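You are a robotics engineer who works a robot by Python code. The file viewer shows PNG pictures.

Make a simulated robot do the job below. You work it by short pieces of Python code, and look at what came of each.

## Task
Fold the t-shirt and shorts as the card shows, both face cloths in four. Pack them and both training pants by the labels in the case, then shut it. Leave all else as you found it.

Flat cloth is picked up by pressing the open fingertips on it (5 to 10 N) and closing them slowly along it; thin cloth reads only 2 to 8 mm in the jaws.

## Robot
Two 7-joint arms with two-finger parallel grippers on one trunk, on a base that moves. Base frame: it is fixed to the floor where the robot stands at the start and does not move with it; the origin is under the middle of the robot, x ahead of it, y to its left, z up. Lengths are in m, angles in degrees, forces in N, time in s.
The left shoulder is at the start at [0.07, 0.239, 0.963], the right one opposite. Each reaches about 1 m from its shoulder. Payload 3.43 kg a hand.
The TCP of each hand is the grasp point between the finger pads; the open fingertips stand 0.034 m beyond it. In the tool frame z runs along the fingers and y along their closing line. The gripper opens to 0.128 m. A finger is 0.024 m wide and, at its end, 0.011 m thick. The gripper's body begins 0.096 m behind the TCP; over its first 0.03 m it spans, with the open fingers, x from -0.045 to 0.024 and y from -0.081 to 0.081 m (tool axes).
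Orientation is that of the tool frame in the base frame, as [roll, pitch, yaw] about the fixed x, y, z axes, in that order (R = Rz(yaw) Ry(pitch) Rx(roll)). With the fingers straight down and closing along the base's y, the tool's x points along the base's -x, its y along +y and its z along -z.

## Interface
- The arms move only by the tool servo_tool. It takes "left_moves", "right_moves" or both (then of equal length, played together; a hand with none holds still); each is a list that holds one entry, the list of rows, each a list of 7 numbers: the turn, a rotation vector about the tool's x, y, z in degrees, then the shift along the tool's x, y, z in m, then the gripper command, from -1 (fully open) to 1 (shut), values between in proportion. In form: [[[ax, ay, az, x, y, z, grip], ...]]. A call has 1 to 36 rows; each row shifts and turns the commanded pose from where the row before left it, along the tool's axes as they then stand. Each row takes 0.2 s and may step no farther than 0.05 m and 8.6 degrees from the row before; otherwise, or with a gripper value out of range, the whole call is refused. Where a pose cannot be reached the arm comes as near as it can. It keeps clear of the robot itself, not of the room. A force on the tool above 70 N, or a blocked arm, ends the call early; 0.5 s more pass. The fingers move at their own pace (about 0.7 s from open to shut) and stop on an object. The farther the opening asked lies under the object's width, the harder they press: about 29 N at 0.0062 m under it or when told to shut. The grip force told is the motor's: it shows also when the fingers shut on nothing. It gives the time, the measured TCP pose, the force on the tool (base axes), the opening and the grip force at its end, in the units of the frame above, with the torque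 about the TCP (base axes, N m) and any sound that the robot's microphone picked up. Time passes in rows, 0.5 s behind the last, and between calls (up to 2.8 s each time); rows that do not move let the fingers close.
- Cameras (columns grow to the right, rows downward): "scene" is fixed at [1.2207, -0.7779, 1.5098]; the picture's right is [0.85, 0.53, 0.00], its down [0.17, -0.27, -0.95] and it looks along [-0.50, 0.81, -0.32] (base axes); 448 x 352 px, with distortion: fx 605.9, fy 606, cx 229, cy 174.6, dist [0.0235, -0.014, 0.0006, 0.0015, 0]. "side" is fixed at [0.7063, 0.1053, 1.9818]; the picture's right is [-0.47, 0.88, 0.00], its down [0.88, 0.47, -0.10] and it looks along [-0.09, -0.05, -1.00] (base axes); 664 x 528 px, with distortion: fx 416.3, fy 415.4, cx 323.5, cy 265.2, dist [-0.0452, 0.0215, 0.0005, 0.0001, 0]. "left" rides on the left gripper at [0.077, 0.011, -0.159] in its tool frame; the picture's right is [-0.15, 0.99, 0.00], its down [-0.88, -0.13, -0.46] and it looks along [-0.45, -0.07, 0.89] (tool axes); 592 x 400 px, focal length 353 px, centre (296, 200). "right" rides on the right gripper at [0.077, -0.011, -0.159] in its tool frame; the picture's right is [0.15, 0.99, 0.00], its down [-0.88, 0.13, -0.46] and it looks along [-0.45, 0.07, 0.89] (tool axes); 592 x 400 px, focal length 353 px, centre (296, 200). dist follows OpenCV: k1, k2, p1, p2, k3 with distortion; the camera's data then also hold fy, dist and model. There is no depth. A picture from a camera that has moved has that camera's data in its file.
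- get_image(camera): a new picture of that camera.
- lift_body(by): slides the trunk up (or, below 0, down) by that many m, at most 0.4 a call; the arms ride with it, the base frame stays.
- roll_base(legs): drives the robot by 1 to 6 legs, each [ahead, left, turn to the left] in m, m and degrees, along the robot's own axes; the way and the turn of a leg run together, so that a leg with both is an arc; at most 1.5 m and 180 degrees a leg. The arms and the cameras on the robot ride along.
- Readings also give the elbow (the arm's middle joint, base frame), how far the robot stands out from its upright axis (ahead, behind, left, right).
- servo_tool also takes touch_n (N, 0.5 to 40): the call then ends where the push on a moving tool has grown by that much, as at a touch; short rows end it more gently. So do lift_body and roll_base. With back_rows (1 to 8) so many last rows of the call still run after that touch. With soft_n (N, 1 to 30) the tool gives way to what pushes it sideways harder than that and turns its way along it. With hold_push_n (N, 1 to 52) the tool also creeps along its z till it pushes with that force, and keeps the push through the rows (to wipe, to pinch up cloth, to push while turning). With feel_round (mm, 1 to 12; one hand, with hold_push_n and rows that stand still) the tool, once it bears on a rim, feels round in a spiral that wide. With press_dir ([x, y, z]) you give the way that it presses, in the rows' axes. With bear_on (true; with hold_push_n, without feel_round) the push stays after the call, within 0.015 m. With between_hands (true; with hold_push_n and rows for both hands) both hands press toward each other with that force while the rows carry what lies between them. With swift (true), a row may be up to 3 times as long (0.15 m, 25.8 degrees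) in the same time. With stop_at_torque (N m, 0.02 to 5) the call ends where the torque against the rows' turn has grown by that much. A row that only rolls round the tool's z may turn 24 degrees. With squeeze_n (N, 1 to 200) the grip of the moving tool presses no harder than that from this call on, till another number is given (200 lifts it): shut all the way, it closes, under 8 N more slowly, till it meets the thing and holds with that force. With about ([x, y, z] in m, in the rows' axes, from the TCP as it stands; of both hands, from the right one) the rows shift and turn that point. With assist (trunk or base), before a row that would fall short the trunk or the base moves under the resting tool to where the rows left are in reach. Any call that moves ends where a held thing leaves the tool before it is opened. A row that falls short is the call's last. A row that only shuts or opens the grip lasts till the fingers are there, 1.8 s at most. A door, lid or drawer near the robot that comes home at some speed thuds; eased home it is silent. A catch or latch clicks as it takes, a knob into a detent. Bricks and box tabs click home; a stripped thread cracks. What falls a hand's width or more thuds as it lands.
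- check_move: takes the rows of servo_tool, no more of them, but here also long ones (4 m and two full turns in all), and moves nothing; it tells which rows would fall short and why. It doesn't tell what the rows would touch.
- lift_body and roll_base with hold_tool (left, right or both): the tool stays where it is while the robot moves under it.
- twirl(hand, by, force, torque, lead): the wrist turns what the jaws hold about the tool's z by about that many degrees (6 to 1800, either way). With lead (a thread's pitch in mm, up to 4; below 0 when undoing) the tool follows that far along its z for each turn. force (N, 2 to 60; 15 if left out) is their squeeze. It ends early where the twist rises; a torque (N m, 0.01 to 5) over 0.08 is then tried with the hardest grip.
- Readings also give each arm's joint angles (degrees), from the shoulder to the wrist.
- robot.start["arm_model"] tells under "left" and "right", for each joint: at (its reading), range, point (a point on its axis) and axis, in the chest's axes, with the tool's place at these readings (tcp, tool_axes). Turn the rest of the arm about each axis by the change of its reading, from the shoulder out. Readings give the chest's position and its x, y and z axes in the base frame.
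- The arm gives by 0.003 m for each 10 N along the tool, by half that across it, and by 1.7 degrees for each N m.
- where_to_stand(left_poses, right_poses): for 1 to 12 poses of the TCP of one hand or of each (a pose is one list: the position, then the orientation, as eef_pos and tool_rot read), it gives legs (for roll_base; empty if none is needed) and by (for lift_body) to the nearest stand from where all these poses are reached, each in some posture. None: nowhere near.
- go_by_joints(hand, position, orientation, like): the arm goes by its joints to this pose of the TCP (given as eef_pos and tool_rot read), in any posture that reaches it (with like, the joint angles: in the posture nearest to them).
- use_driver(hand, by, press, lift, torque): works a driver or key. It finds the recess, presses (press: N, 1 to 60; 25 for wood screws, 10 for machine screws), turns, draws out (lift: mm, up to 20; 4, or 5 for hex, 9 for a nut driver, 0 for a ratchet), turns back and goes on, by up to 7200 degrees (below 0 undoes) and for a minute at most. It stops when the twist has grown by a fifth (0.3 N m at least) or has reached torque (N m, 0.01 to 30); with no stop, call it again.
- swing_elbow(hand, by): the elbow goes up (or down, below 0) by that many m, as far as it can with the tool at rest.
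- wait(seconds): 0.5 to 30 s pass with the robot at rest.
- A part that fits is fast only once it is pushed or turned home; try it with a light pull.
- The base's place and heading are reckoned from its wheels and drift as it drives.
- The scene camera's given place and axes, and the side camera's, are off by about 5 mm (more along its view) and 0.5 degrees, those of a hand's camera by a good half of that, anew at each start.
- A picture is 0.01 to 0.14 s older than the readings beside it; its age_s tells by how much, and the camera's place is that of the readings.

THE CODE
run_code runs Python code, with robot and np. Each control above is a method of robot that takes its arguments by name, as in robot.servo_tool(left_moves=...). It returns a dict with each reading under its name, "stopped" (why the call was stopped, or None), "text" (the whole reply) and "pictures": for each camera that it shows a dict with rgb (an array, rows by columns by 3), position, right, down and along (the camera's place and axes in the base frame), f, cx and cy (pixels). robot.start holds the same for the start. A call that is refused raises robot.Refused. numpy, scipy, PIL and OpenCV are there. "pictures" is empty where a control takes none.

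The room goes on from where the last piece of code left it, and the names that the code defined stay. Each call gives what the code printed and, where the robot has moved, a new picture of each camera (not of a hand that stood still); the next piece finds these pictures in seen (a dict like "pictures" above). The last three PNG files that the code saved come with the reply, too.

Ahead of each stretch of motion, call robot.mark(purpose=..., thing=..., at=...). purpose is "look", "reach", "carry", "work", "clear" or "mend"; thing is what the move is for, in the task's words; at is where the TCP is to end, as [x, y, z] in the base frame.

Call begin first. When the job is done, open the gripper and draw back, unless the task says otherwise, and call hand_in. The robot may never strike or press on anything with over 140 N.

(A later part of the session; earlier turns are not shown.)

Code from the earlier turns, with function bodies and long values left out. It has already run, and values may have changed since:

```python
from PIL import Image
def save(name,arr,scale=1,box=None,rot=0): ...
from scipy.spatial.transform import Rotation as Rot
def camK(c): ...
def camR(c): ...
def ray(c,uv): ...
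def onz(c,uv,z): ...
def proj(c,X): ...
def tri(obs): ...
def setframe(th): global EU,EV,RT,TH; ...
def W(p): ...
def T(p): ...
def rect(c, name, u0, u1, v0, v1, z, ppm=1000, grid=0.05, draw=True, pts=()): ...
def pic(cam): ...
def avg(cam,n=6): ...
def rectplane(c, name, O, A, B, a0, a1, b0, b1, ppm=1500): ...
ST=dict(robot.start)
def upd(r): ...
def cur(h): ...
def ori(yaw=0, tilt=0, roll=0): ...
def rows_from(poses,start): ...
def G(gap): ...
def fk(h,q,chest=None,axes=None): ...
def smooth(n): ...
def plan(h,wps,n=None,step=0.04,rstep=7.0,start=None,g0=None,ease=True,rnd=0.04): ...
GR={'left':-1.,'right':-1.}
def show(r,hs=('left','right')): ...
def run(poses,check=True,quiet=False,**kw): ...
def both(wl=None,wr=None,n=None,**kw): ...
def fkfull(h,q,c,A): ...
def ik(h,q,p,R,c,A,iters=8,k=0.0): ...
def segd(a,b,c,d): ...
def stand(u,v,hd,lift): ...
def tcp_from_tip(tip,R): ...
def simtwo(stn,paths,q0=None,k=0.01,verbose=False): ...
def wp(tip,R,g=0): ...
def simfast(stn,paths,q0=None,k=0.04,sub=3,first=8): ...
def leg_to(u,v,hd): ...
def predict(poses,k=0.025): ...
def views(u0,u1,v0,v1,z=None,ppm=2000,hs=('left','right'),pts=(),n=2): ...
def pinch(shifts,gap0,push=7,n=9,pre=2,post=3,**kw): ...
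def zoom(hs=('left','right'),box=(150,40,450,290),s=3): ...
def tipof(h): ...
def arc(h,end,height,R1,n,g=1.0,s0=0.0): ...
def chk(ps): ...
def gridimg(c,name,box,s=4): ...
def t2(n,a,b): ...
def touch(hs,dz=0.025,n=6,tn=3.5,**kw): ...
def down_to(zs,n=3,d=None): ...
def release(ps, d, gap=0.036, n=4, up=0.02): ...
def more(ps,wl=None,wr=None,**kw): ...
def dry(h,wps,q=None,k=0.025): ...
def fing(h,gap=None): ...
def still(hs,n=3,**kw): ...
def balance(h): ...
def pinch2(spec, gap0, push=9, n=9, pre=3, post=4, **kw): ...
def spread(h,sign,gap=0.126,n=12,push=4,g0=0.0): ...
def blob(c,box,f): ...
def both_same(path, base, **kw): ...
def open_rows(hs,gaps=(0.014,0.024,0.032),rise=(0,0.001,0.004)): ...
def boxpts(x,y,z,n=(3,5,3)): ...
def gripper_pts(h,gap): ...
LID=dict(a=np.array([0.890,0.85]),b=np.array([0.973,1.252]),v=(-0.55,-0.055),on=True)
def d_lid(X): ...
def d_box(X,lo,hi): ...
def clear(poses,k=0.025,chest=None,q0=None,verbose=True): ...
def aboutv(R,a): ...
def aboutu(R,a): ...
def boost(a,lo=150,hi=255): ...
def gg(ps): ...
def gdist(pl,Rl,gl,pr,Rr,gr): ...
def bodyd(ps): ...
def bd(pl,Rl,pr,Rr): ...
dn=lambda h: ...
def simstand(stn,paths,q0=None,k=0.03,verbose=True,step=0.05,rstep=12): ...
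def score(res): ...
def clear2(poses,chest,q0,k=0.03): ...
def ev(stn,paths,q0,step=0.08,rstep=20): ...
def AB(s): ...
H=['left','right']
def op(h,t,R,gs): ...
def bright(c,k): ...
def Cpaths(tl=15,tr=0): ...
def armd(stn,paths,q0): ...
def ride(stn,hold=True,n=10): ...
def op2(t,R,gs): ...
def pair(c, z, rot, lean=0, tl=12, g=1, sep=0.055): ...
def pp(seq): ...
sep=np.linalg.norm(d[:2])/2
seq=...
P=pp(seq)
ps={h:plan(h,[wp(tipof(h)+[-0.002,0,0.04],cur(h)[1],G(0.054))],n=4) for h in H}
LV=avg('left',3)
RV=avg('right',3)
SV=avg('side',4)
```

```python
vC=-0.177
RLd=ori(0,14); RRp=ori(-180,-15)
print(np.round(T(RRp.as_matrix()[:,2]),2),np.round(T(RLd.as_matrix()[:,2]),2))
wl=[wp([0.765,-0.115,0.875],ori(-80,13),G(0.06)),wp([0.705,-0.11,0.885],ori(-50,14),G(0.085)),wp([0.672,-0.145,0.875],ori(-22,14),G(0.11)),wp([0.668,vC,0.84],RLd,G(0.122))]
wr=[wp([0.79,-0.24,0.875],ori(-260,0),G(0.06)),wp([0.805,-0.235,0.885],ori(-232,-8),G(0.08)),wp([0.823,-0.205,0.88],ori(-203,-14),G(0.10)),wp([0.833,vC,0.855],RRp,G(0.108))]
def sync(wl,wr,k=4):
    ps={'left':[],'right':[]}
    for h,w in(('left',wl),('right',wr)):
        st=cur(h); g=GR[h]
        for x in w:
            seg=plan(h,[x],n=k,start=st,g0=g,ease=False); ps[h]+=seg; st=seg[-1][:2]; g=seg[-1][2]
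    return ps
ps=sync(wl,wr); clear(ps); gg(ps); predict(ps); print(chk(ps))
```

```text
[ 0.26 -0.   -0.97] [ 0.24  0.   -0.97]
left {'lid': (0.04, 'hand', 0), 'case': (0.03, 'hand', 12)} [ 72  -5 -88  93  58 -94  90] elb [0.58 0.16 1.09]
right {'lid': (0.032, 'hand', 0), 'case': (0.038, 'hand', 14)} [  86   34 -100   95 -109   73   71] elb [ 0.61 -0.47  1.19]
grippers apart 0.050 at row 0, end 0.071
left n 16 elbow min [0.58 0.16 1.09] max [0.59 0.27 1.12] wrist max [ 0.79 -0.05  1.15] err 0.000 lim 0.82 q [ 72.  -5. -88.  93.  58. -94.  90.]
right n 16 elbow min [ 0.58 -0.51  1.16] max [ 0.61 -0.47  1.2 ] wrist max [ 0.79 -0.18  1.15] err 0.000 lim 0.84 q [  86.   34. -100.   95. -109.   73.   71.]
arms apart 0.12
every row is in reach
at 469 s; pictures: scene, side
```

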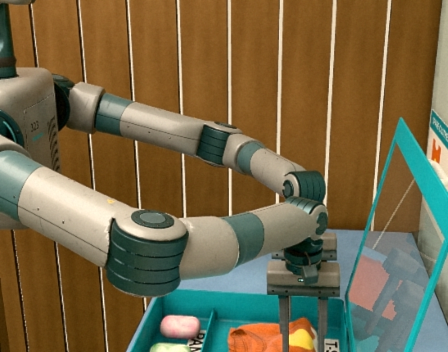

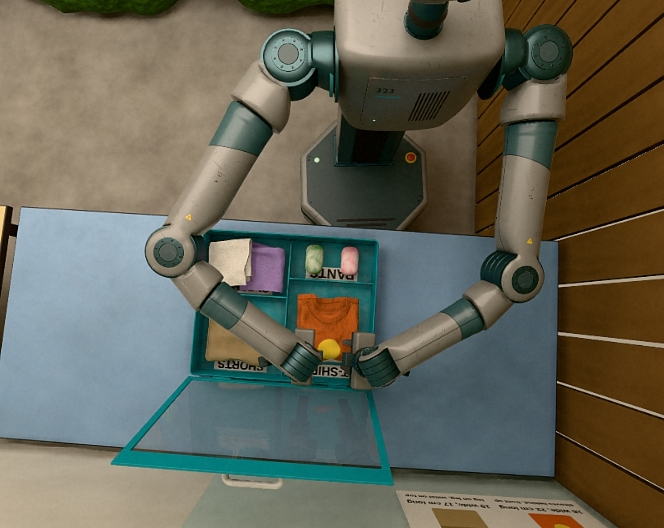

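```python
ps=both(wl,wr,n=17); clear(ps); gg(ps)
robot.mark(purpose='mend',thing='t-shirt',at=list(map(float,ps['left'][-1][0])))
r=run(ps); LV=avg('left',2); RV=avg('right',2)
rect(bright(LV,1.3),'left_top.png',0.58,0.90,-0.33,-0.03,0.79,ppm=2400,grid=0.025,pts=fing('left')); rect(bright(RV,1.3),'right_top.png',0.64,0.92,-0.33,-0.03,0.803,ppm=2400,grid=0.025,pts=fing('right'))
```

```text
left {'lid': (0.042, 'hand', 0), 'case': (0.03, 'hand', 12)} [ 72  -5 -89  93  58 -94  90] elb [0.58 0.16 1.09]
right {'lid': (0.033, 'hand', 0), 'case': (0.038, 'hand', 14)} [  85   34  -99   95 -109   73   71] elb [ 0.61 -0.47  1.19]
grippers apart 0.051 at row 0, end 0.071
t 473.5 stopped None
left T [ 0.659  -0.177   0.8729] rot [179.6, 14.1, -155.5] F [ 0.5 -0.2  0.1] gap 0.1232 gf 0.1 elb [0.57 0.16 1.06] q [67.4, -5.1, -83.7, 93.0, 53.3, -99.0, 87.4]
right T [ 0.824  -0.1769  0.888 ] rot [179.9, -15.1, 24.5] F [ 0.4  1.1 -0.1] gap 0.1066 gf 0.1 elb [ 0.6  -0.47  1.18] q [85.1, 34.4, -98.8, 95.5, -109.9, 73.5, 70.8]
  > left joints allow a turn about the tool's z of: [270.0, -100.0]
  > right joints allow a turn about the tool's z of: [120.0, -250.0]
at 474 s; pictures: scene, right, left, side, left_top.png, right_top.png
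```

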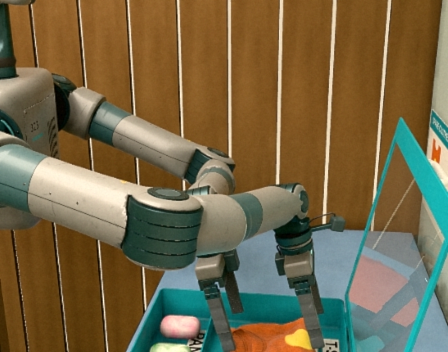

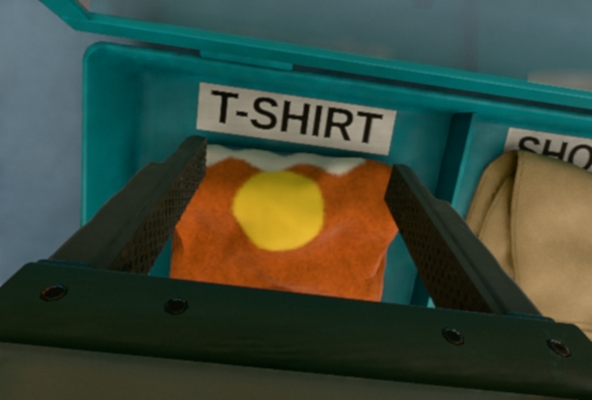

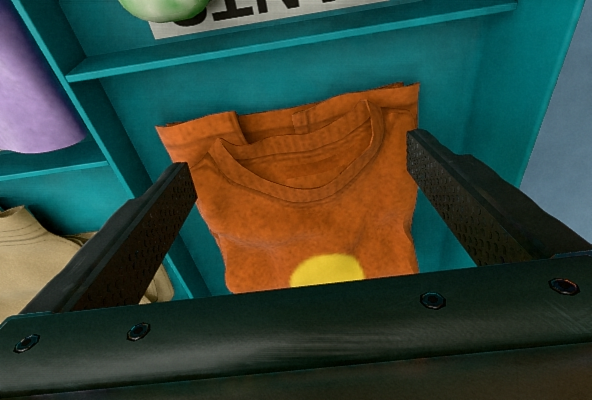

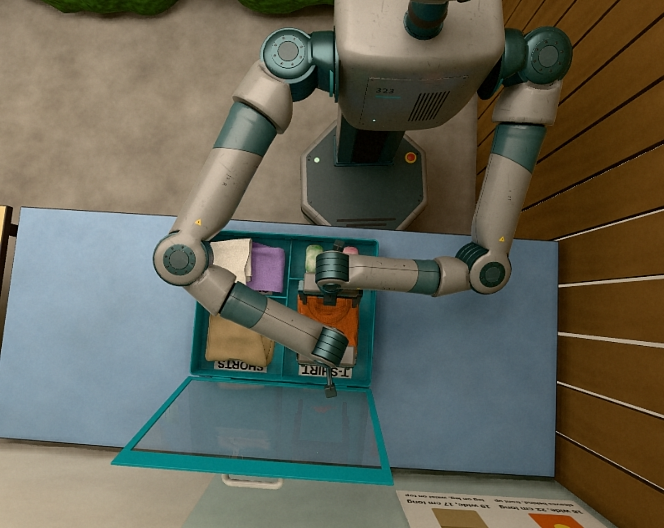

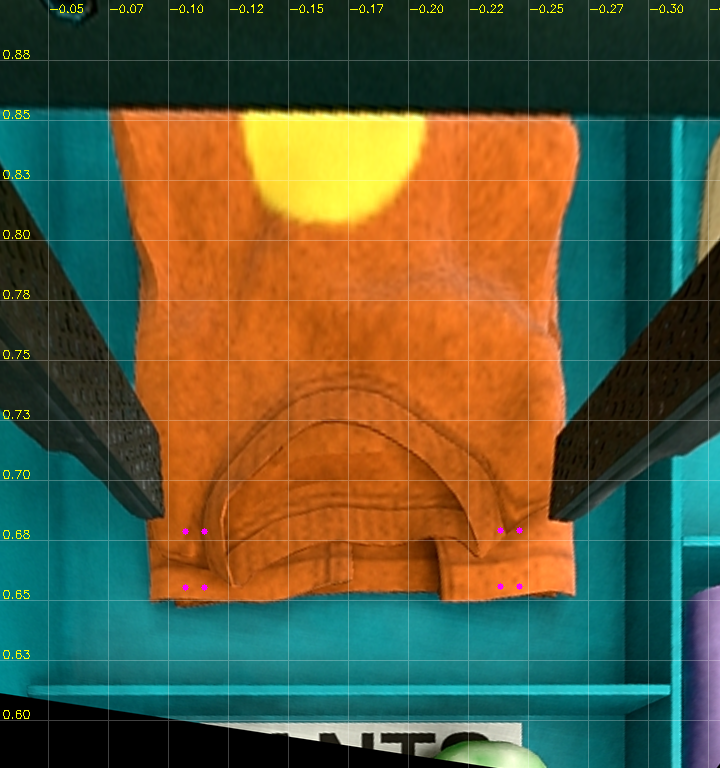

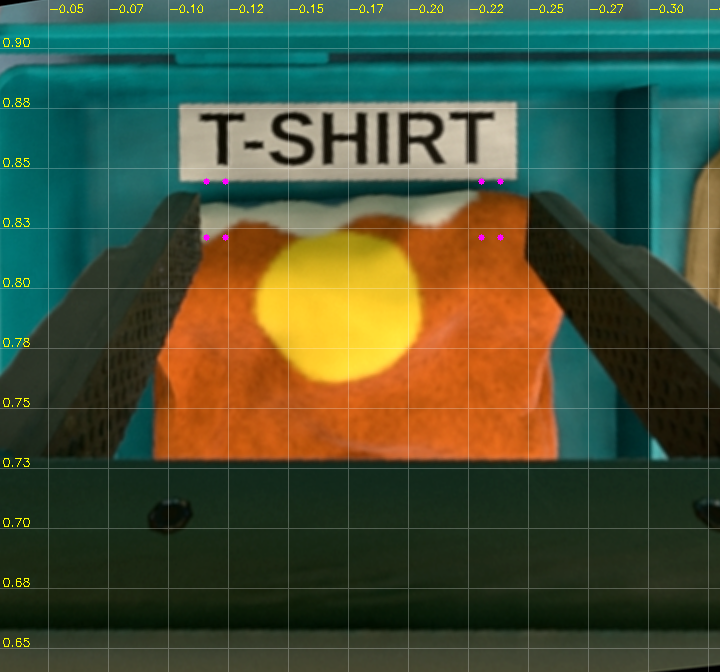

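```python
ps=both([wp([0.671,-0.178,0.797],RLd,G(0.122))],[wp([0.833,-0.176,0.812],RRp,G(0.108))],n=5); clear(ps)
r=run(ps,quiet=True); show(r)
r=still(['right'],6,hold_push_n=9,bear_on=True,press_dir=dn('right')); balance('right')
r=still(['left'],4,hold_push_n=5,press_dir=dn('left')); balance('left'); show(r)
LV=avg('left',2); RV=avg('right',2)
rect(bright(LV,1.3),'left_top.png',0.58,0.90,-0.33,-0.03,0.79,ppm=2000,grid=0.025); rect(bright(RV,1.3),'right_top.png',0.70,0.92,-0.33,-0.03,0.80,ppm=2400,grid=0.025)
```

```text
left {'case': (0.036, 'hand', 4)} [ 66  -5 -88  90  52 -93  87] elb [0.56 0.16 1.05]
right {'lid': (0.027, 'hand', 4), 'case': (0.036, 'hand', 1)} [  81   33  -99   93 -113   71   71] elb [ 0.6  -0.46  1.16]
t 475.3 stopped None
left T [ 0.6628 -0.1783  0.8294] rot [-179.9, 14.1, -155.4] F [ 0.6 -0.5 -0.7] gap 0.121 gf 0.0 elb [0.56 0.16 1.04] q [64.7, -4.8, -86.6, 89.9, 50.4, -94.2, 86.2]
right T [ 0.824  -0.1761  0.845 ] rot [179.9, -15.1, 24.5] F [0.2 1.1 0.1] gap 0.1066 gf 0.1 elb [ 0.6  -0.46  1.16] q [81.2, 33.5, -99.8, 93.2, -113.2, 70.6, 71.1]
  > left joints allow a turn about the tool's z of: [270.0, -110.0]
  > right joints allow a turn about the tool's z of: [110.0, -250.0]
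right F tool [ 2.1 -1.4 -4.2] load centre y 0.0850 of +-0.0573, x -0.0499 tool y in table [ 0.    -1.     0.005] z 0.8302
left F tool [-0.9 -1.3 -3.2] load centre y 0.0612 of +-0.0645, x 0.0155 tool y in table [-0.001  1.    -0.002] z 0.8247
t 478.3 stopped None
left T [ 0.6627 -0.1783  0.8247] rot [-179.9, 14.2, -155.4] F [ 0.1 -1.2  3.3] gap 0.121 gf 0.1 elb [0.56 0.16 1.04] q [64.3, -4.8, -86.9, 89.5, 50.0, -93.7, 86.0]
right T [ 0.8244 -0.1759  0.8288] rot [179.6, -15.2, 24.7] F [0.1 0.9 7.1] gap 0.1066 gf 0.1 elb [ 0.6  -0.46  1.15] q [79.8, 32.9, -100.1, 91.9, -114.5, 69.6, 71.0]
  > left joints allow a turn about the tool's z of: [270.0, -110.0]
at 479 s; pictures: scene, right, left, side, left_top.png, right_top.png
```

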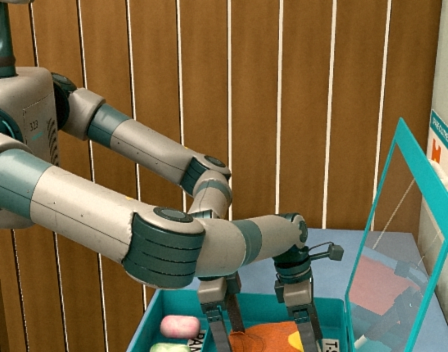

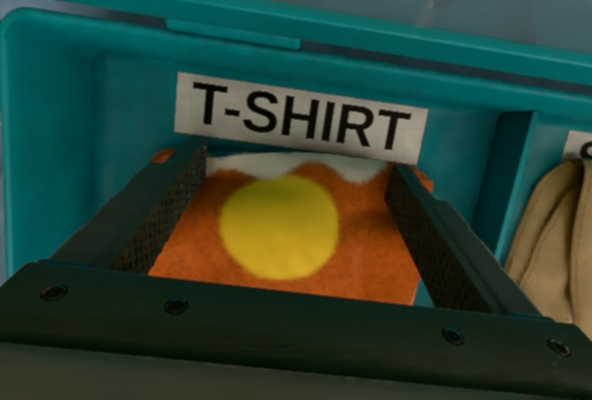

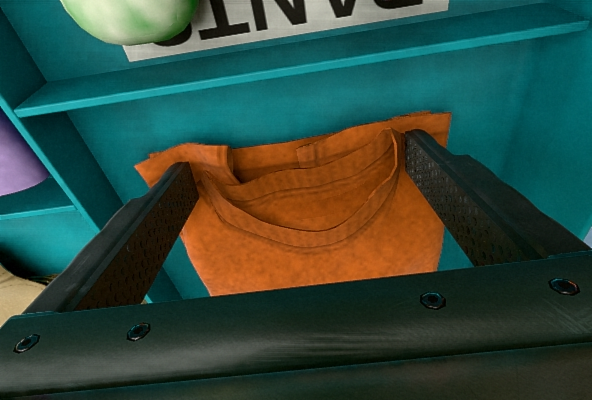

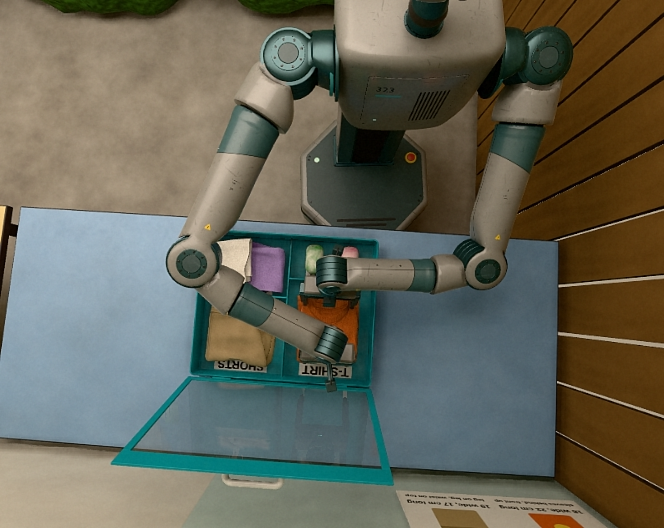

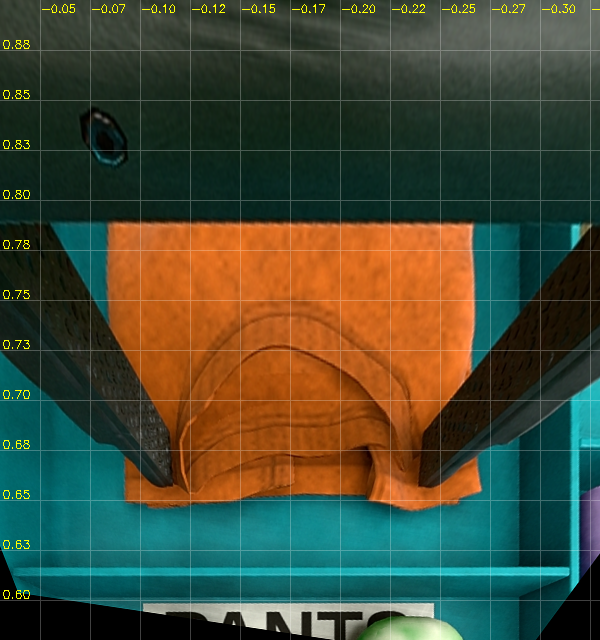

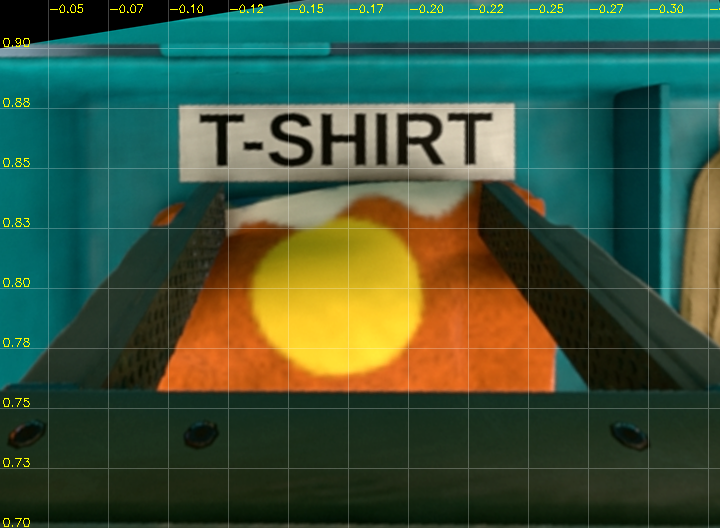

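```python
p,R=cur('right'); R2=R*Rot.from_euler('x',-0.9,degrees=True)
r=run({'right':[(p,R2,GR['right'])]*4},quiet=True,check=False,hold_push_n=10,bear_on=True,press_dir=dn('right')); balance('right')
p,R=cur('left'); R2=R*Rot.from_euler('x',-0.4,degrees=True); g=GR['left']
ps={'left':[(p,R2,g)]*3+[(p+W([-0.034,0,0])*s,R2,g) for s in smooth(9)]}; clear(ps)
robot.mark(purpose='mend',thing='t-shirt',at=list(map(float,ps['left'][-1][0])))
r=run(ps,hold_push_n=6,press_dir=dn('left')); show(r,['right']); balance('left')
LV=avg('left',2); RV=avg('right',2)
rect(bright(LV,1.3),'left_top.png',0.58,0.90,-0.33,-0.03,0.79,ppm=2000,grid=0.025); rect(bright(RV,1.3),'right_top.png',0.70,0.92,-0.33,-0.03,0.80,ppm=2400,grid=0.025)
```

```text
right F tool [ 2.1 -0.7 -9.1] load centre y 0.0288 of +-0.0573, x -0.0246 tool y in table [-0.005 -1.     0.017] z 0.8281
left {'case': (0.006, 'hand', 11)} [ 66  -5 -91  95  52 -94  93] elb [0.56 0.16 1.05]
t 482.8 stopped None
left T [ 0.6306 -0.1784  0.8199] rot [180.0, 14.4, -155.5] F [ 5.4 -0.4  7.2] gap 0.121 gf 0.0 elb [0.55 0.16 1.03] q [62.5, -4.5, -87.9, 94.5, 48.4, -96.2, 89.9]
  > left joints allow a turn about the tool's z of: [280.0, -110.0]
t 482.8 stopped None
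right T [ 0.8246 -0.1754  0.8282] rot [179.0, -15.3, 24.5] F [-0.4  0.8  9.5] gap 0.1066 gf 0.1 elb [ 0.6  -0.46  1.15] q [79.8, 32.6, -100.3, 91.8, -114.9, 70.1, 71.6]
  > left joints allow a turn about the tool's z of: [280.0, -110.0]
left F tool [-7.  -0.4 -5.6] load centre y 0.0501 of +-0.0645, x 0.0278 tool y in table [-0.  1.  0.] z 0.8199
at 483 s; pictures: scene, left, side, left_top.png, right_top.png
```

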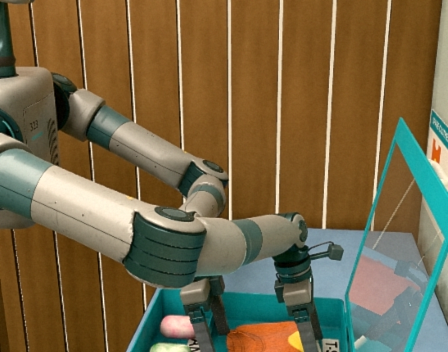

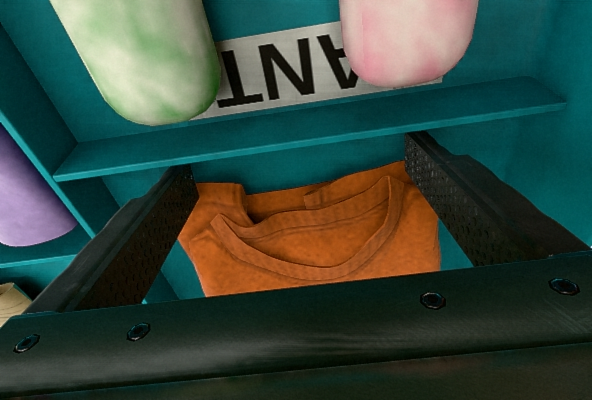

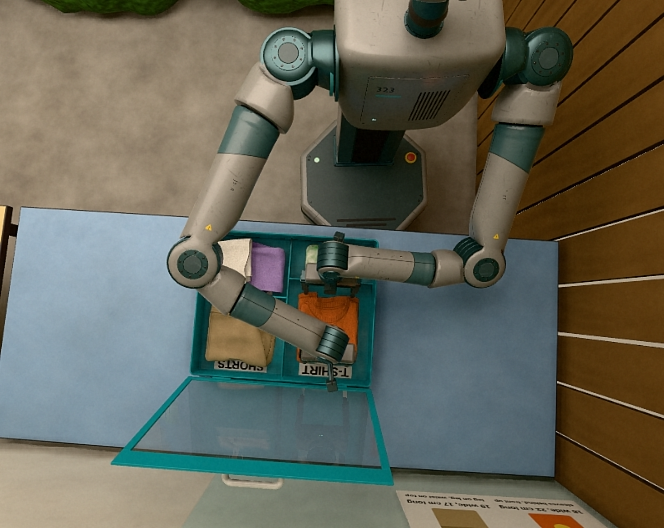

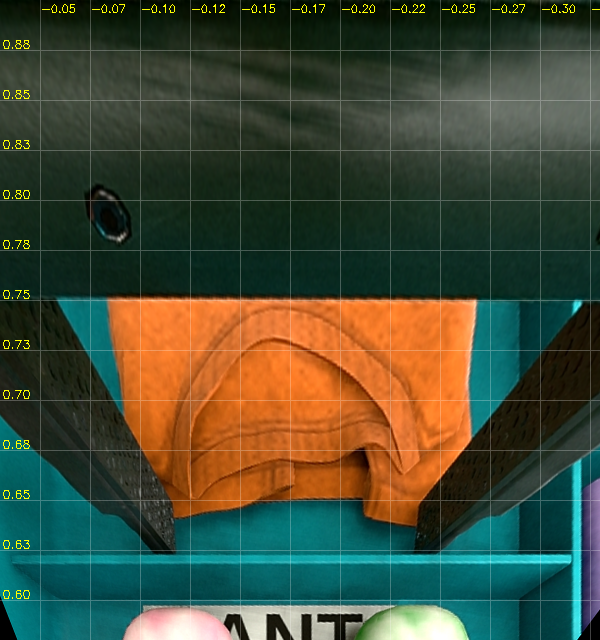

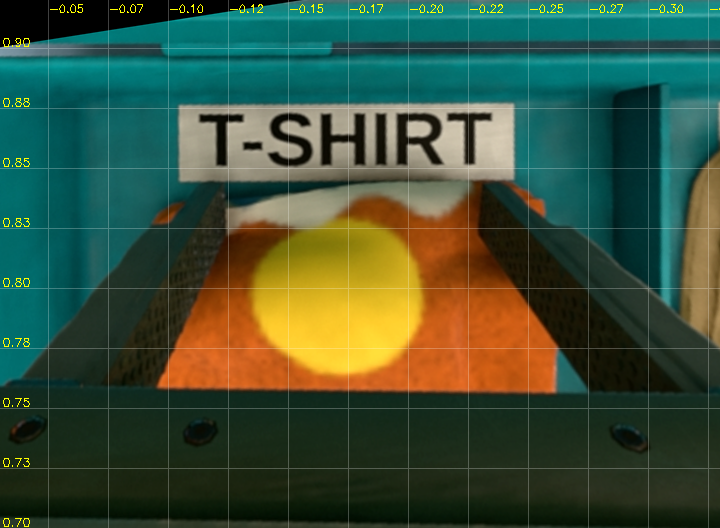

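```python
tl,tr=tipof('left'),tipof('right')
ps=both([wp(tl+[0.002,0,0.03],RLd,G(0.121)),wp([0.63,-0.16,0.885],RLd,G(0.11))],[wp(tr+[-0.004,0,0.04],RRp,G(0.108)),wp([0.815,-0.19,0.875],RRp,G(0.108))],step=0.02); clear(ps); gg(ps)
robot.mark(purpose='clear',thing='t-shirt',at=list(map(float,ps['left'][-1][0])))
r=run(ps); LV=avg('left',3); RV=avg('right',3); CV=avg('scene',4); SV=avg('side',4)
rect(bright(LV,1.3),'left_top.png',0.58,0.92,-0.33,-0.03,0.795,ppm=2000,grid=0.025); rect(bright(RV,1.3),'right_top.png',0.62,0.92,-0.33,-0.03,0.80,ppm=2200,grid=0.025); gridimg(CV,'gc.png',(210,300,340,352),s=7)
```

```text
left {'case': (0.009, 'hand', 0)} [  72   -3  -84  103   60 -102   95] elb [0.58 0.17 1.1 ]
right {'lid': (0.026, 'hand', 0), 'case': (0.037, 'hand', 0)} [  85   37  -97  100 -110   76   72] elb [ 0.59 -0.49  1.19]
grippers apart 0.084 at row 5, end 0.084
t 484.8 stopped None
left T [ 0.6212 -0.1599  0.9153] rot [-179.9, 13.7, -155.6] F [ 0.6 -1.3 -1.1] gap 0.1092 gf 0.1 elb [0.58 0.18 1.11] q [74.3, -2.5, -86.4, 103.3, 61.8, -99.3, 96.7]
right T [ 0.8062 -0.1904  0.9032] rot [179.9, -15.0, 24.3] F [ 0.7  1.  -0.4] gap 0.1066 gf 0.0 elb [ 0.59 -0.49  1.19] q [85.5, 37.4, -97.4, 100.3, -110.0, 75.8, 72.3]
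  > left joints allow a turn about the tool's z of: [280.0, -80.0]
  > right joints allow a turn about the tool's z of: [130.0, -250.0]
at 485 s; pictures: scene, right, left, side, left_top.png, right_top.png, gc.png
```

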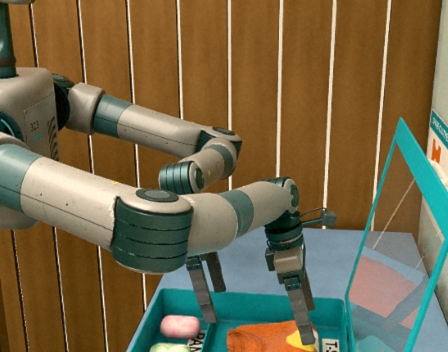

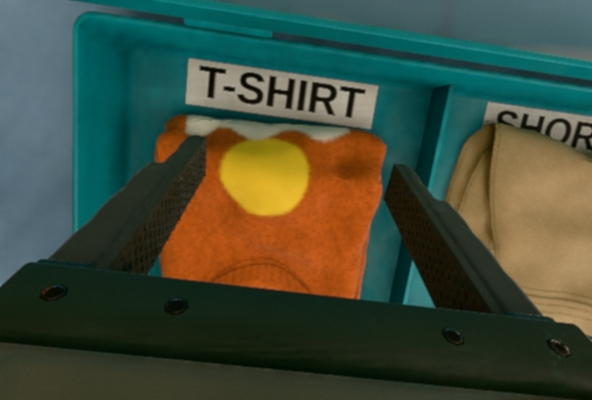

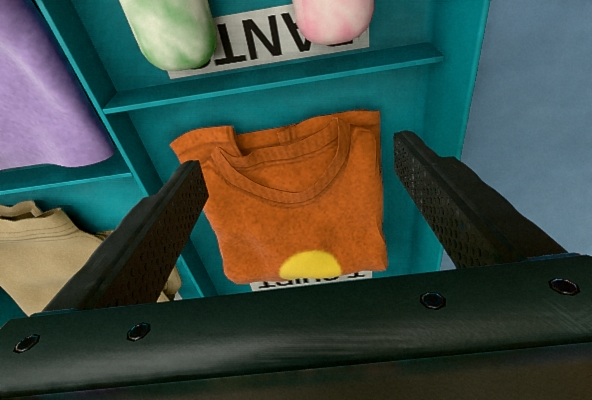

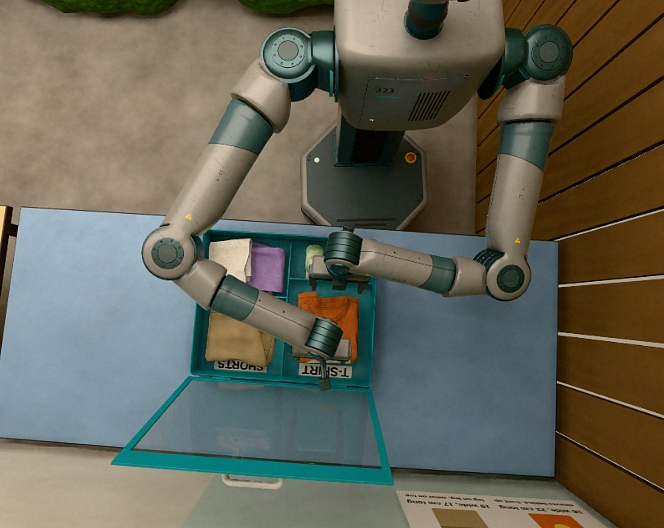

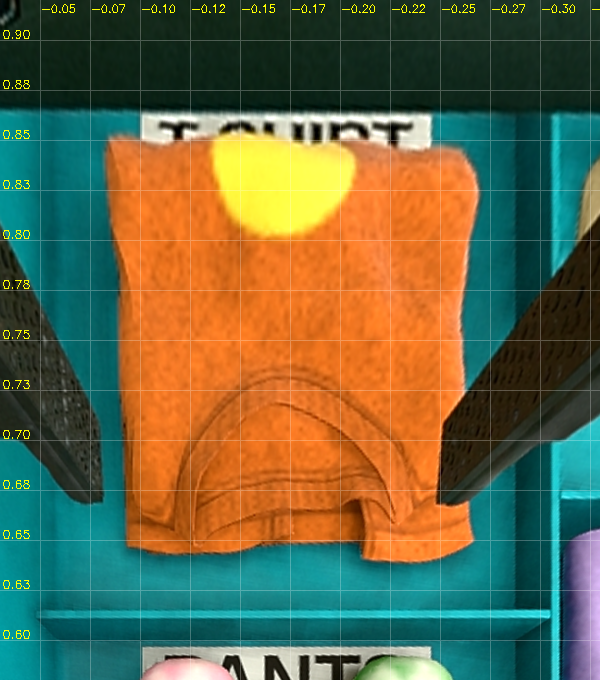

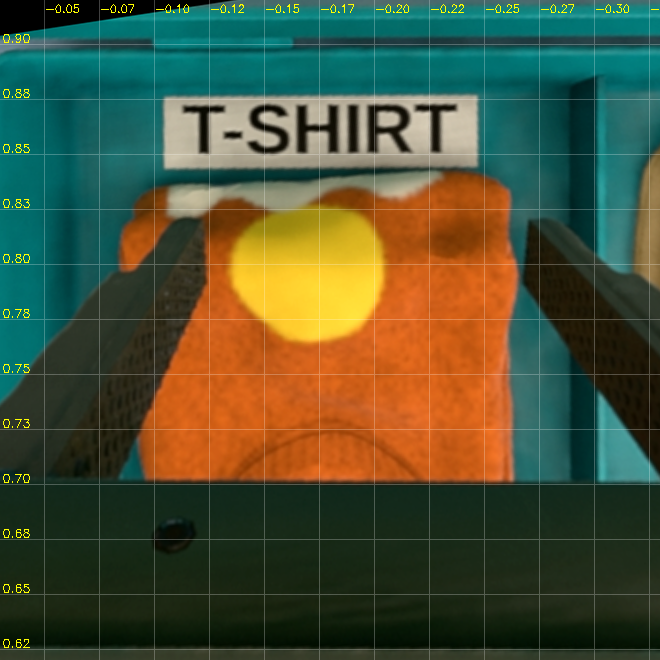

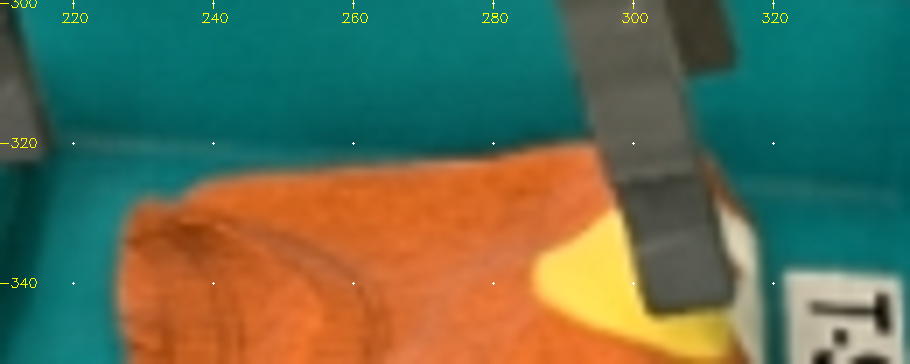

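```python
RLe=ori(0,27,0.3); RRq=RRp*Rot.from_euler('x',-0.8,degrees=True)
ps=both([wp([0.668,-0.177,0.835],RLe,G(0.126)),wp([0.672,-0.177,0.80],RLe,G(0.126))],[wp([0.832,-0.176,0.835],RRq,G(0.108)),wp([0.835,-0.176,0.803],RRq,G(0.108))],step=0.018); clear(ps); gg(ps); predict(ps)
robot.mark(purpose='mend',thing='t-shirt',at=list(map(float,ps['left'][-1][0])))
r=run(ps,quiet=True)
r=still(['right'],5,hold_push_n=7,bear_on=True,press_dir=dn('right')); balance('right')
r=still(['left'],4,hold_push_n=9,press_dir=dn('left')); balance('left'); show(r)
LV=avg('left',2); rect(bright(LV,1.3),'left_top.png',0.58,0.80,-0.31,-0.05,0.788,ppm=3200,grid=0.025,pts=fing('left')); print(np.round(fing('left'),3))
```

```text
left {'case': (0.029, 'hand', 6)} [ 70  -5 -98  98  43 -91 100] elb [0.57 0.16 1.07]
right {'lid': (0.023, 'hand', 6), 'case': (0.034, 'hand', 6)} [  80   33  -99   92 -114   71   70] elb [ 0.6  -0.46  1.15]
grippers apart 0.086 at row 0, end 0.097
left n 7 elbow min [0.57 0.16 1.07] max [0.58 0.17 1.11] wrist max [ 0.56 -0.16  1.13] err 0.000 lim 0.85 q [ 70.  -5. -98.  98.  43. -91. 100.]
right n 7 elbow min [ 0.6  -0.48  1.15] max [ 0.6  -0.46  1.18] wrist max [ 0.77 -0.17  1.13] err 0.000 lim 0.70 q [  80.   33.  -99.   92. -114.   71.   70.]
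arms apart 0.17
right F tool [ 1.6 -0.9 -4. ] load centre y 0.0713 of +-0.0573, x -0.0492 tool y in table [-0.003 -1.     0.01 ] z 0.8294
left F tool [-5.2 -0.8 -8. ] load centre y 0.0417 of +-0.0665, x 0.0151 tool y in table [-0.003  1.     0.006] z 0.8241
t 489.1 stopped None
left T [ 0.6558 -0.1768  0.8241] rot [179.6, 27.2, -155.5] F [ 1.  -0.9  9.5] gap 0.1251 gf 0.0 elb [0.57 0.16 1.06] q [68.9, -4.8, -98.3, 97.2, 41.5, -91.3, 99.3]
right T [ 0.8253 -0.1754  0.8288] rot [179.3, -15.1, 24.6] F [0.3 1.1 6.3] gap 0.1066 gf 0.1 elb [ 0.6  -0.46  1.15] q [79.7, 32.6, -99.9, 91.5, -114.4, 70.0, 71.0]
  > left joints allow a turn about the tool's z of: [210.0, -110.0]
[[ 0.682 -0.239  0.799]
 [ 0.682 -0.247  0.799]
 [ 0.661 -0.239  0.788]
 [ 0.661 -0.247  0.788]
 [ 0.682 -0.114  0.8  ]
 [ 0.682 -0.106  0.8  ]
 [ 0.661 -0.114  0.789]
 [ 0.66  -0.106  0.789]]
at 490 s; pictures: scene, right, left, side, left_top.png
```

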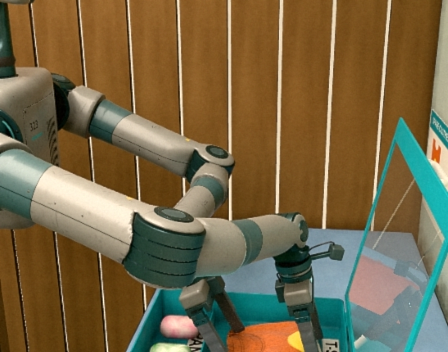

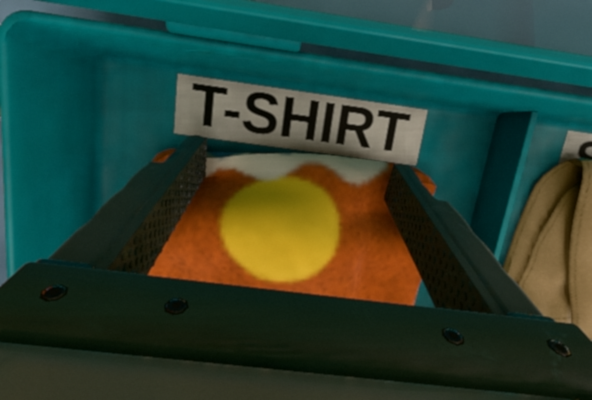

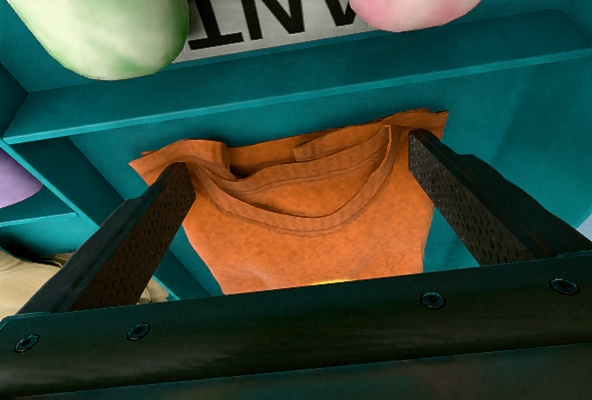

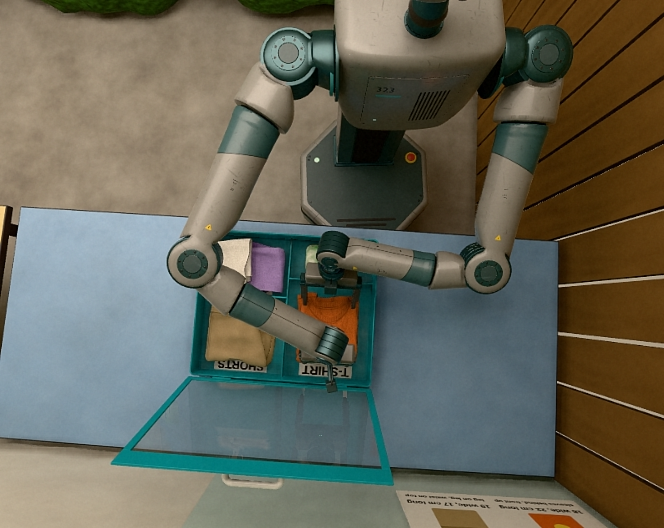

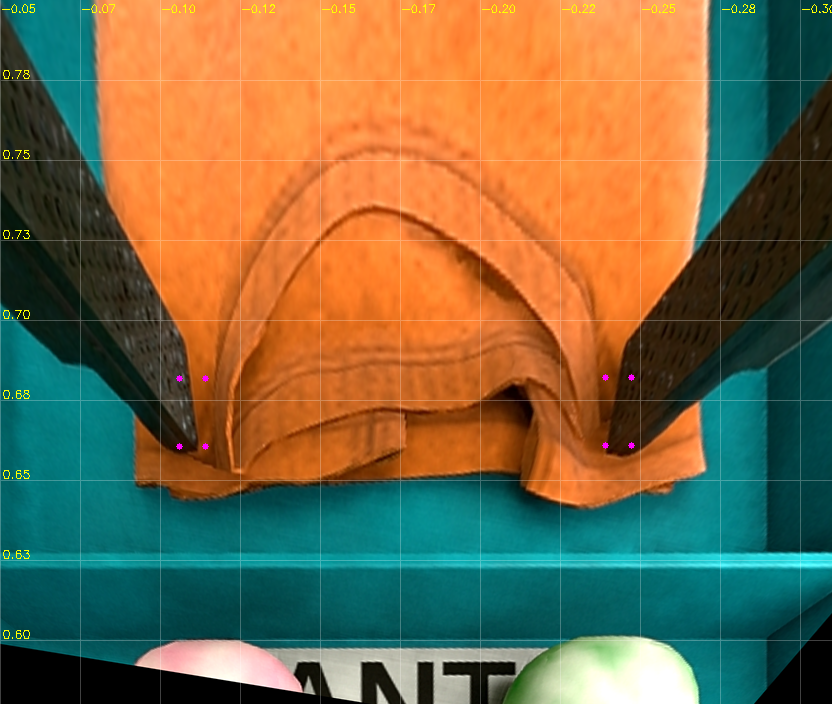

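```python
p,R=cur('left'); R2=R*Rot.from_euler('x',-0.25,degrees=True); g=GR['left']
ps={'left':[(p,R2,g)]+[(p+W([-0.024,0,0])*s,R2,g) for s in smooth(8)]}; clear(ps)
r=run(ps,hold_push_n=10,press_dir=dn('left')); show(r,['right']); balance('left')
LV=avg('left',2); rect(bright(LV,1.3),'left_top.png',0.58,0.80,-0.31,-0.05,0.788,ppm=3200,grid=0.025,pts=fing('left')); SV=avg('side',4); rect(bright(SV,1.2),'side_top.png',0.58,0.90,-0.33,-0.03,0.79,ppm=2000,grid=0.025)
```

```text
left {'case': (0.011, 'hand', 8)} [ 66  -5 -97 100  39 -96 100] elb [0.56 0.16 1.05]
t 494.9 stopped None
left T [ 0.6341 -0.1771  0.8212] rot [-179.8, 27.3, -154.5] F [ 4.4 -1.2  6.6] gap 0.1251 gf 0.1 elb [0.56 0.16 1.06] q [67.6, -4.9, -98.6, 100.3, 40.1, -93.7, 102.4]
  > left joints allow a turn about the tool's z of: [300.0, -110.0]
t 494.9 stopped None
right T [ 0.8253 -0.1754  0.8287] rot [179.3, -15.0, 24.5] F [-0.1  1.   6.7] gap 0.1066 gf 0.1 elb [ 0.6  -0.46  1.15] q [79.8, 32.6, -99.9, 91.5, -114.4, 70.0, 71.0]
  > left joints allow a turn about the tool's z of: [300.0, -110.0]
left F tool [-6.9 -1.3 -3.9] load centre y -0.0075 of +-0.0665, x 0.0187 tool y in table [-0.016  1.    -0.003] z 0.8212
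at 495 s; pictures: scene, left, side, left_top.png, side_top.png
```

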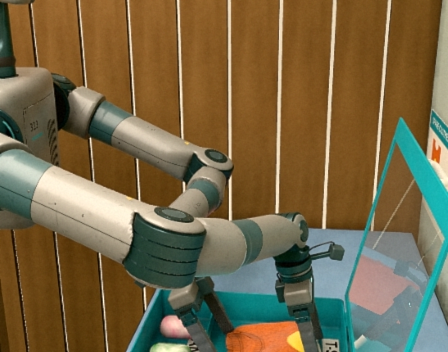

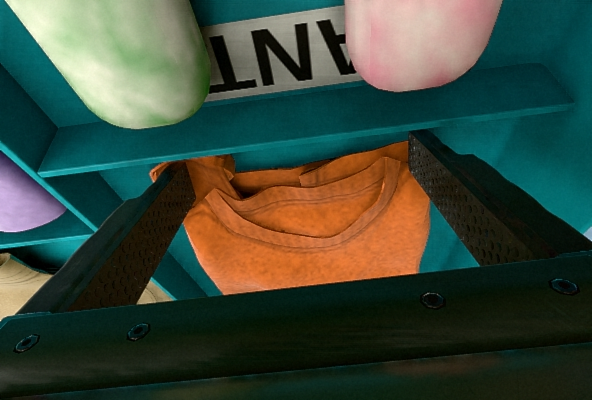

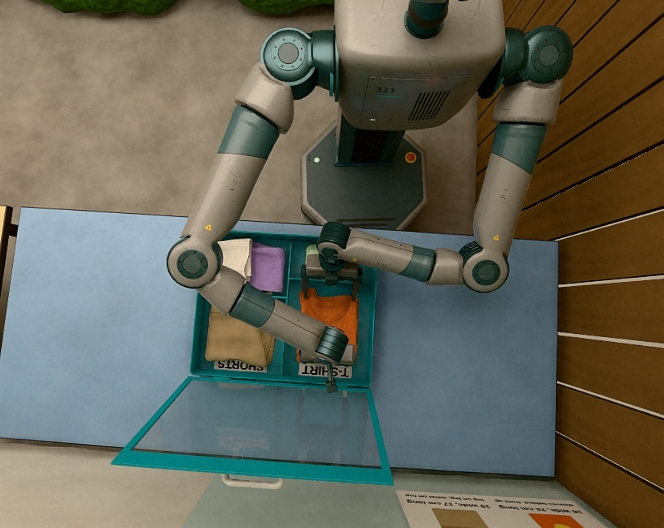

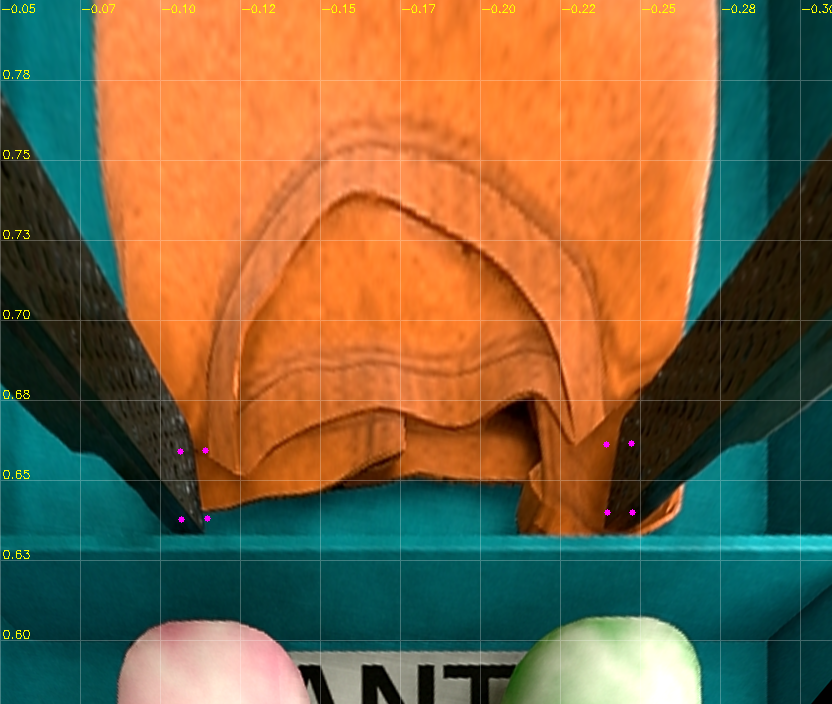

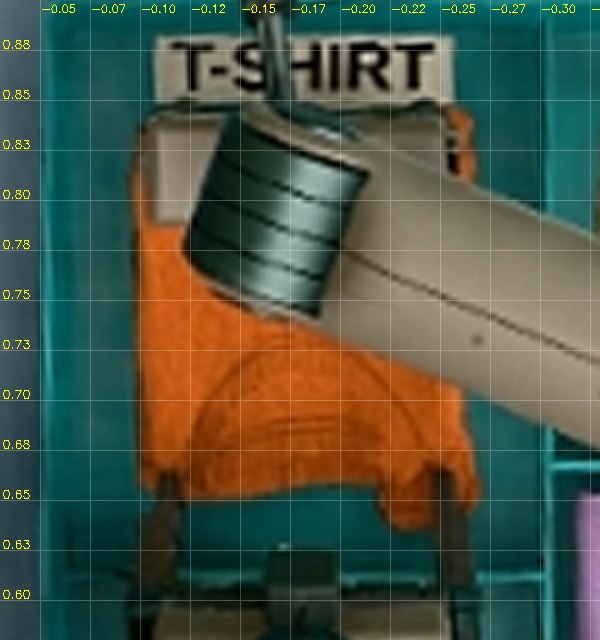

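```python
RS=aboutv(ori(-90),4); tl=tipof('left')
ps=both([wp(tl+[0.002,0,0.03],ori(0,24),G(0.12)),wp([0.648,-0.18,0.875],aboutv(ori(-25),16),G(0.07)),wp([0.648,-0.193,0.865],aboutv(ori(-80),6),G(0.024)),wp([0.648,-0.194,0.825],RS,G(0.022))],step=0.022,rstep=7,rnd=0.02)
clear(ps); gg(ps); predict(ps); print(chk(ps))
```

```text
left {'case': (0.014, 'hand', 17)} [ 80  -8 -98  85  77 -82  -1] elb [0.59 0.14 1.15]
grippers apart 0.024 at row 17, end 0.024
left n 18 elbow min [0.57 0.14 1.06] max [0.59 0.16 1.17] wrist max [ 0.63 -0.18  1.13] err 0.000 lim 0.82 q [ 80.  -8. -98.  85.  77. -82.  -1.]
arms apart 0.11
every row is in reach
at 495 s; pictures: scene, side
```

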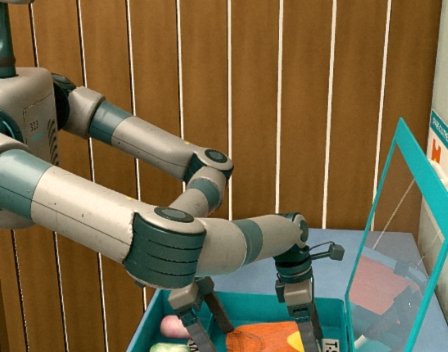

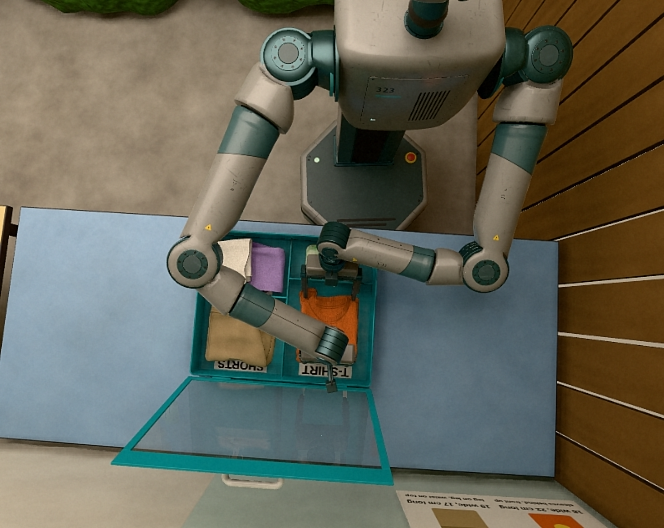

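```python
print(LID)
print(tipof('left'),tipof('right'))
```

```text
{'a': array([0.89, 0.85]), 'b': array([0.973, 1.252]), 'v': (-0.55, -0.055), 'on': True}
[ 0.6496 -0.1769  0.791 ] [ 0.8341 -0.1758  0.7959]
at 495 s; pictures: none, as the robot has not moved
```

```python
cs=avg('side',4); rect(cs,'side_top.png',0.44,1.02,-0.60,0.0,0.81,ppm=1500)
cl=avg('left',3); cr=avg('right',3)
Image.fromarray(np.vstack([cl['rgb'],cr['rgb']])).resize((1184,1600),Image.LANCZOS).save('hands.png')
sc=avg('scene',3); save('scene.png',sc['rgb'],2.5)
print({k:v for k,v in ST.items() if k not in('pictures','text')})
```

```text
{'stopped': None, 'clock': 494.9, 'left_eef_pos': [0.6504, 0.1018, 0.8212], 'left_tool_rot': [-179.8, 27.3, -154.5], 'left_contact_force': [4.5, 0.7, 6.6], 'left_ft_torque': [-0.15, -0.25, 0.31], 'left_finger_gap': 0.1251, 'left_grasp_force': 0.1, 'left_joint angles': [67.6, -4.9, -98.6, 100.3, 40.1, -93.7, 102.4], 'left_elbow': [0.448, 0.377, 1.056], 'right_eef_pos': [0.8237, 0.1826, 0.8287], 'right_tool_rot': [179.3, -15.0, 24.5], 'right_contact_force': [-0.5, 0.9, 6.7], 'right_ft_torque': [-0.36, 0.0, 0.0], 'right_finger_gap': 0.1066, 'right_grasp_force': 0.1, 'right_joint angles': [79.8, 32.6, -99.9, 91.5, -114.4, 70.0, 71.0], 'right_elbow': [0.738, -0.165, 1.149], 'trunk travel left (down, up)': [-0.702, 0.238], 'robot x, y, heading': [0.1377, 0.001, 30.0], 'stands out': [0.74, 0.3, 0.3, 0.52], 'chest position': [0.1363, -0.0003, 1.2229], 'chest axes': [[0.8664, 0.4994, -0.0015], [-0.4994, 0.8664, 0.0004], [0.0015, 0.0004, 1.0]], 'arm_model': {'left': {'at': [165.94, 24.31, -146.68, 62.19, 148.97, -115.16, 16.14], 'range': [[-66.0, 170.0], [-23.0, 147.0], [-147.0, 147.0], [2.0, 144.0], [-164.0, 164.0], [-115.0, 115.0], [-172.0, 172.0]], 'point': [[0.0686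, 0.1631, -0.0008], [0.0686, 0.2392, -0.0008], [0.0969, 0.2921, 0.1129], [0.1911, 0.3992, 0.3787], [0.2778, 0.3917, 0.4501], [0.4765, 0.3343, 0.5481], [0.4767, 0.3342, 0.4931]], 'axis': [[0.0, -1.0, -0.0002], [-0.9704, -0.0001, 0.2415], [-0.2201, -0.4115, -0.8844], [0.45, 0.7616, -0.4663], [-0.8682, 0.2508, -0.4282], [-0.2778, -0.9606, 0.0005], [-0.0031, 0.0015, 1.0]], 'slides': [False, False, False, False, False, False, False], 'tcp': [0.4773, 0.3339, 0.3121], 'tool_axes': [[-1.0, -0.0003, -0.0031], [-0.0003, 1.0, -0.0015], [0.0031, -0.0015, -1.0]]}, 'right': {'at': [155.68, 20.36, -123.78, 76.94, -32.24, 103.17, -135.71], 'range': [[-66.0, 170.0], [-23.0, 147.0], [-147.0, 147.0], [2.0, 144.0], [-164.0, 164.0], [-115.0, 115.0], [-172.0, 172.0]], 'point': [[0.0686, -0.1635, -0.0009], [0.0686, -0.2396, -0.0009], [0.118, -0.2844, 0.109], [0.2539, -0.3634, 0.3665], [0.3365, -0.3069, 0.418], [0.4959, -0.1512, 0.4701], [0.496, -0.1512, 0.4151]], 'axis': [[0.0, -1.0, -0.0002], [0.9119, 0.0001, -0.4104], [0.3848, -0.3481, 0.8548], [-0.6785, 0.5212, 0.5177], [0.6965, 0.6803, 0.228], [-0.6984, 0.7157, -0.0021], [0.0016, -0.0014, -1.0]], 'slides': [False, False, False, False, False, False, False], 'tcp': [0.4963, -0.1515, 0.2341], 'tool_axes': [[-1.0, -0.0002, -0.0016], [-0.0002, 1.0, -0.0014], [0.0016, -0.0014, -1.0]]}}, "left joints allow a turn about the tool's z of": [300.0, -110.0], "right joints allow a turn about the tool's z of": [110.0, -250.0], 'stopped in row 7 (left hand)': "the force on the tool changed by as much as was asked; the commanded pose now lies on the row's line, as far along as the tool got", 'left_mean force': [1.18, -0.81, 2.29], 'right_mean force': [-0.15, 1.15, 5.78], 'stopped in row 6 (right hand)': 'the held thing left the tool; the commanded pose is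 now the measured one', 'stopped in row 4 (left hand)': "the force on the tool changed by as much as was asked; the commanded pose now lies on the row's line, as far along as the tool got", 'left_still pressing with': 7, 'right_still pressing with': 7}
at 495 s; pictures: side_top.png, hands.png, scene.png
```

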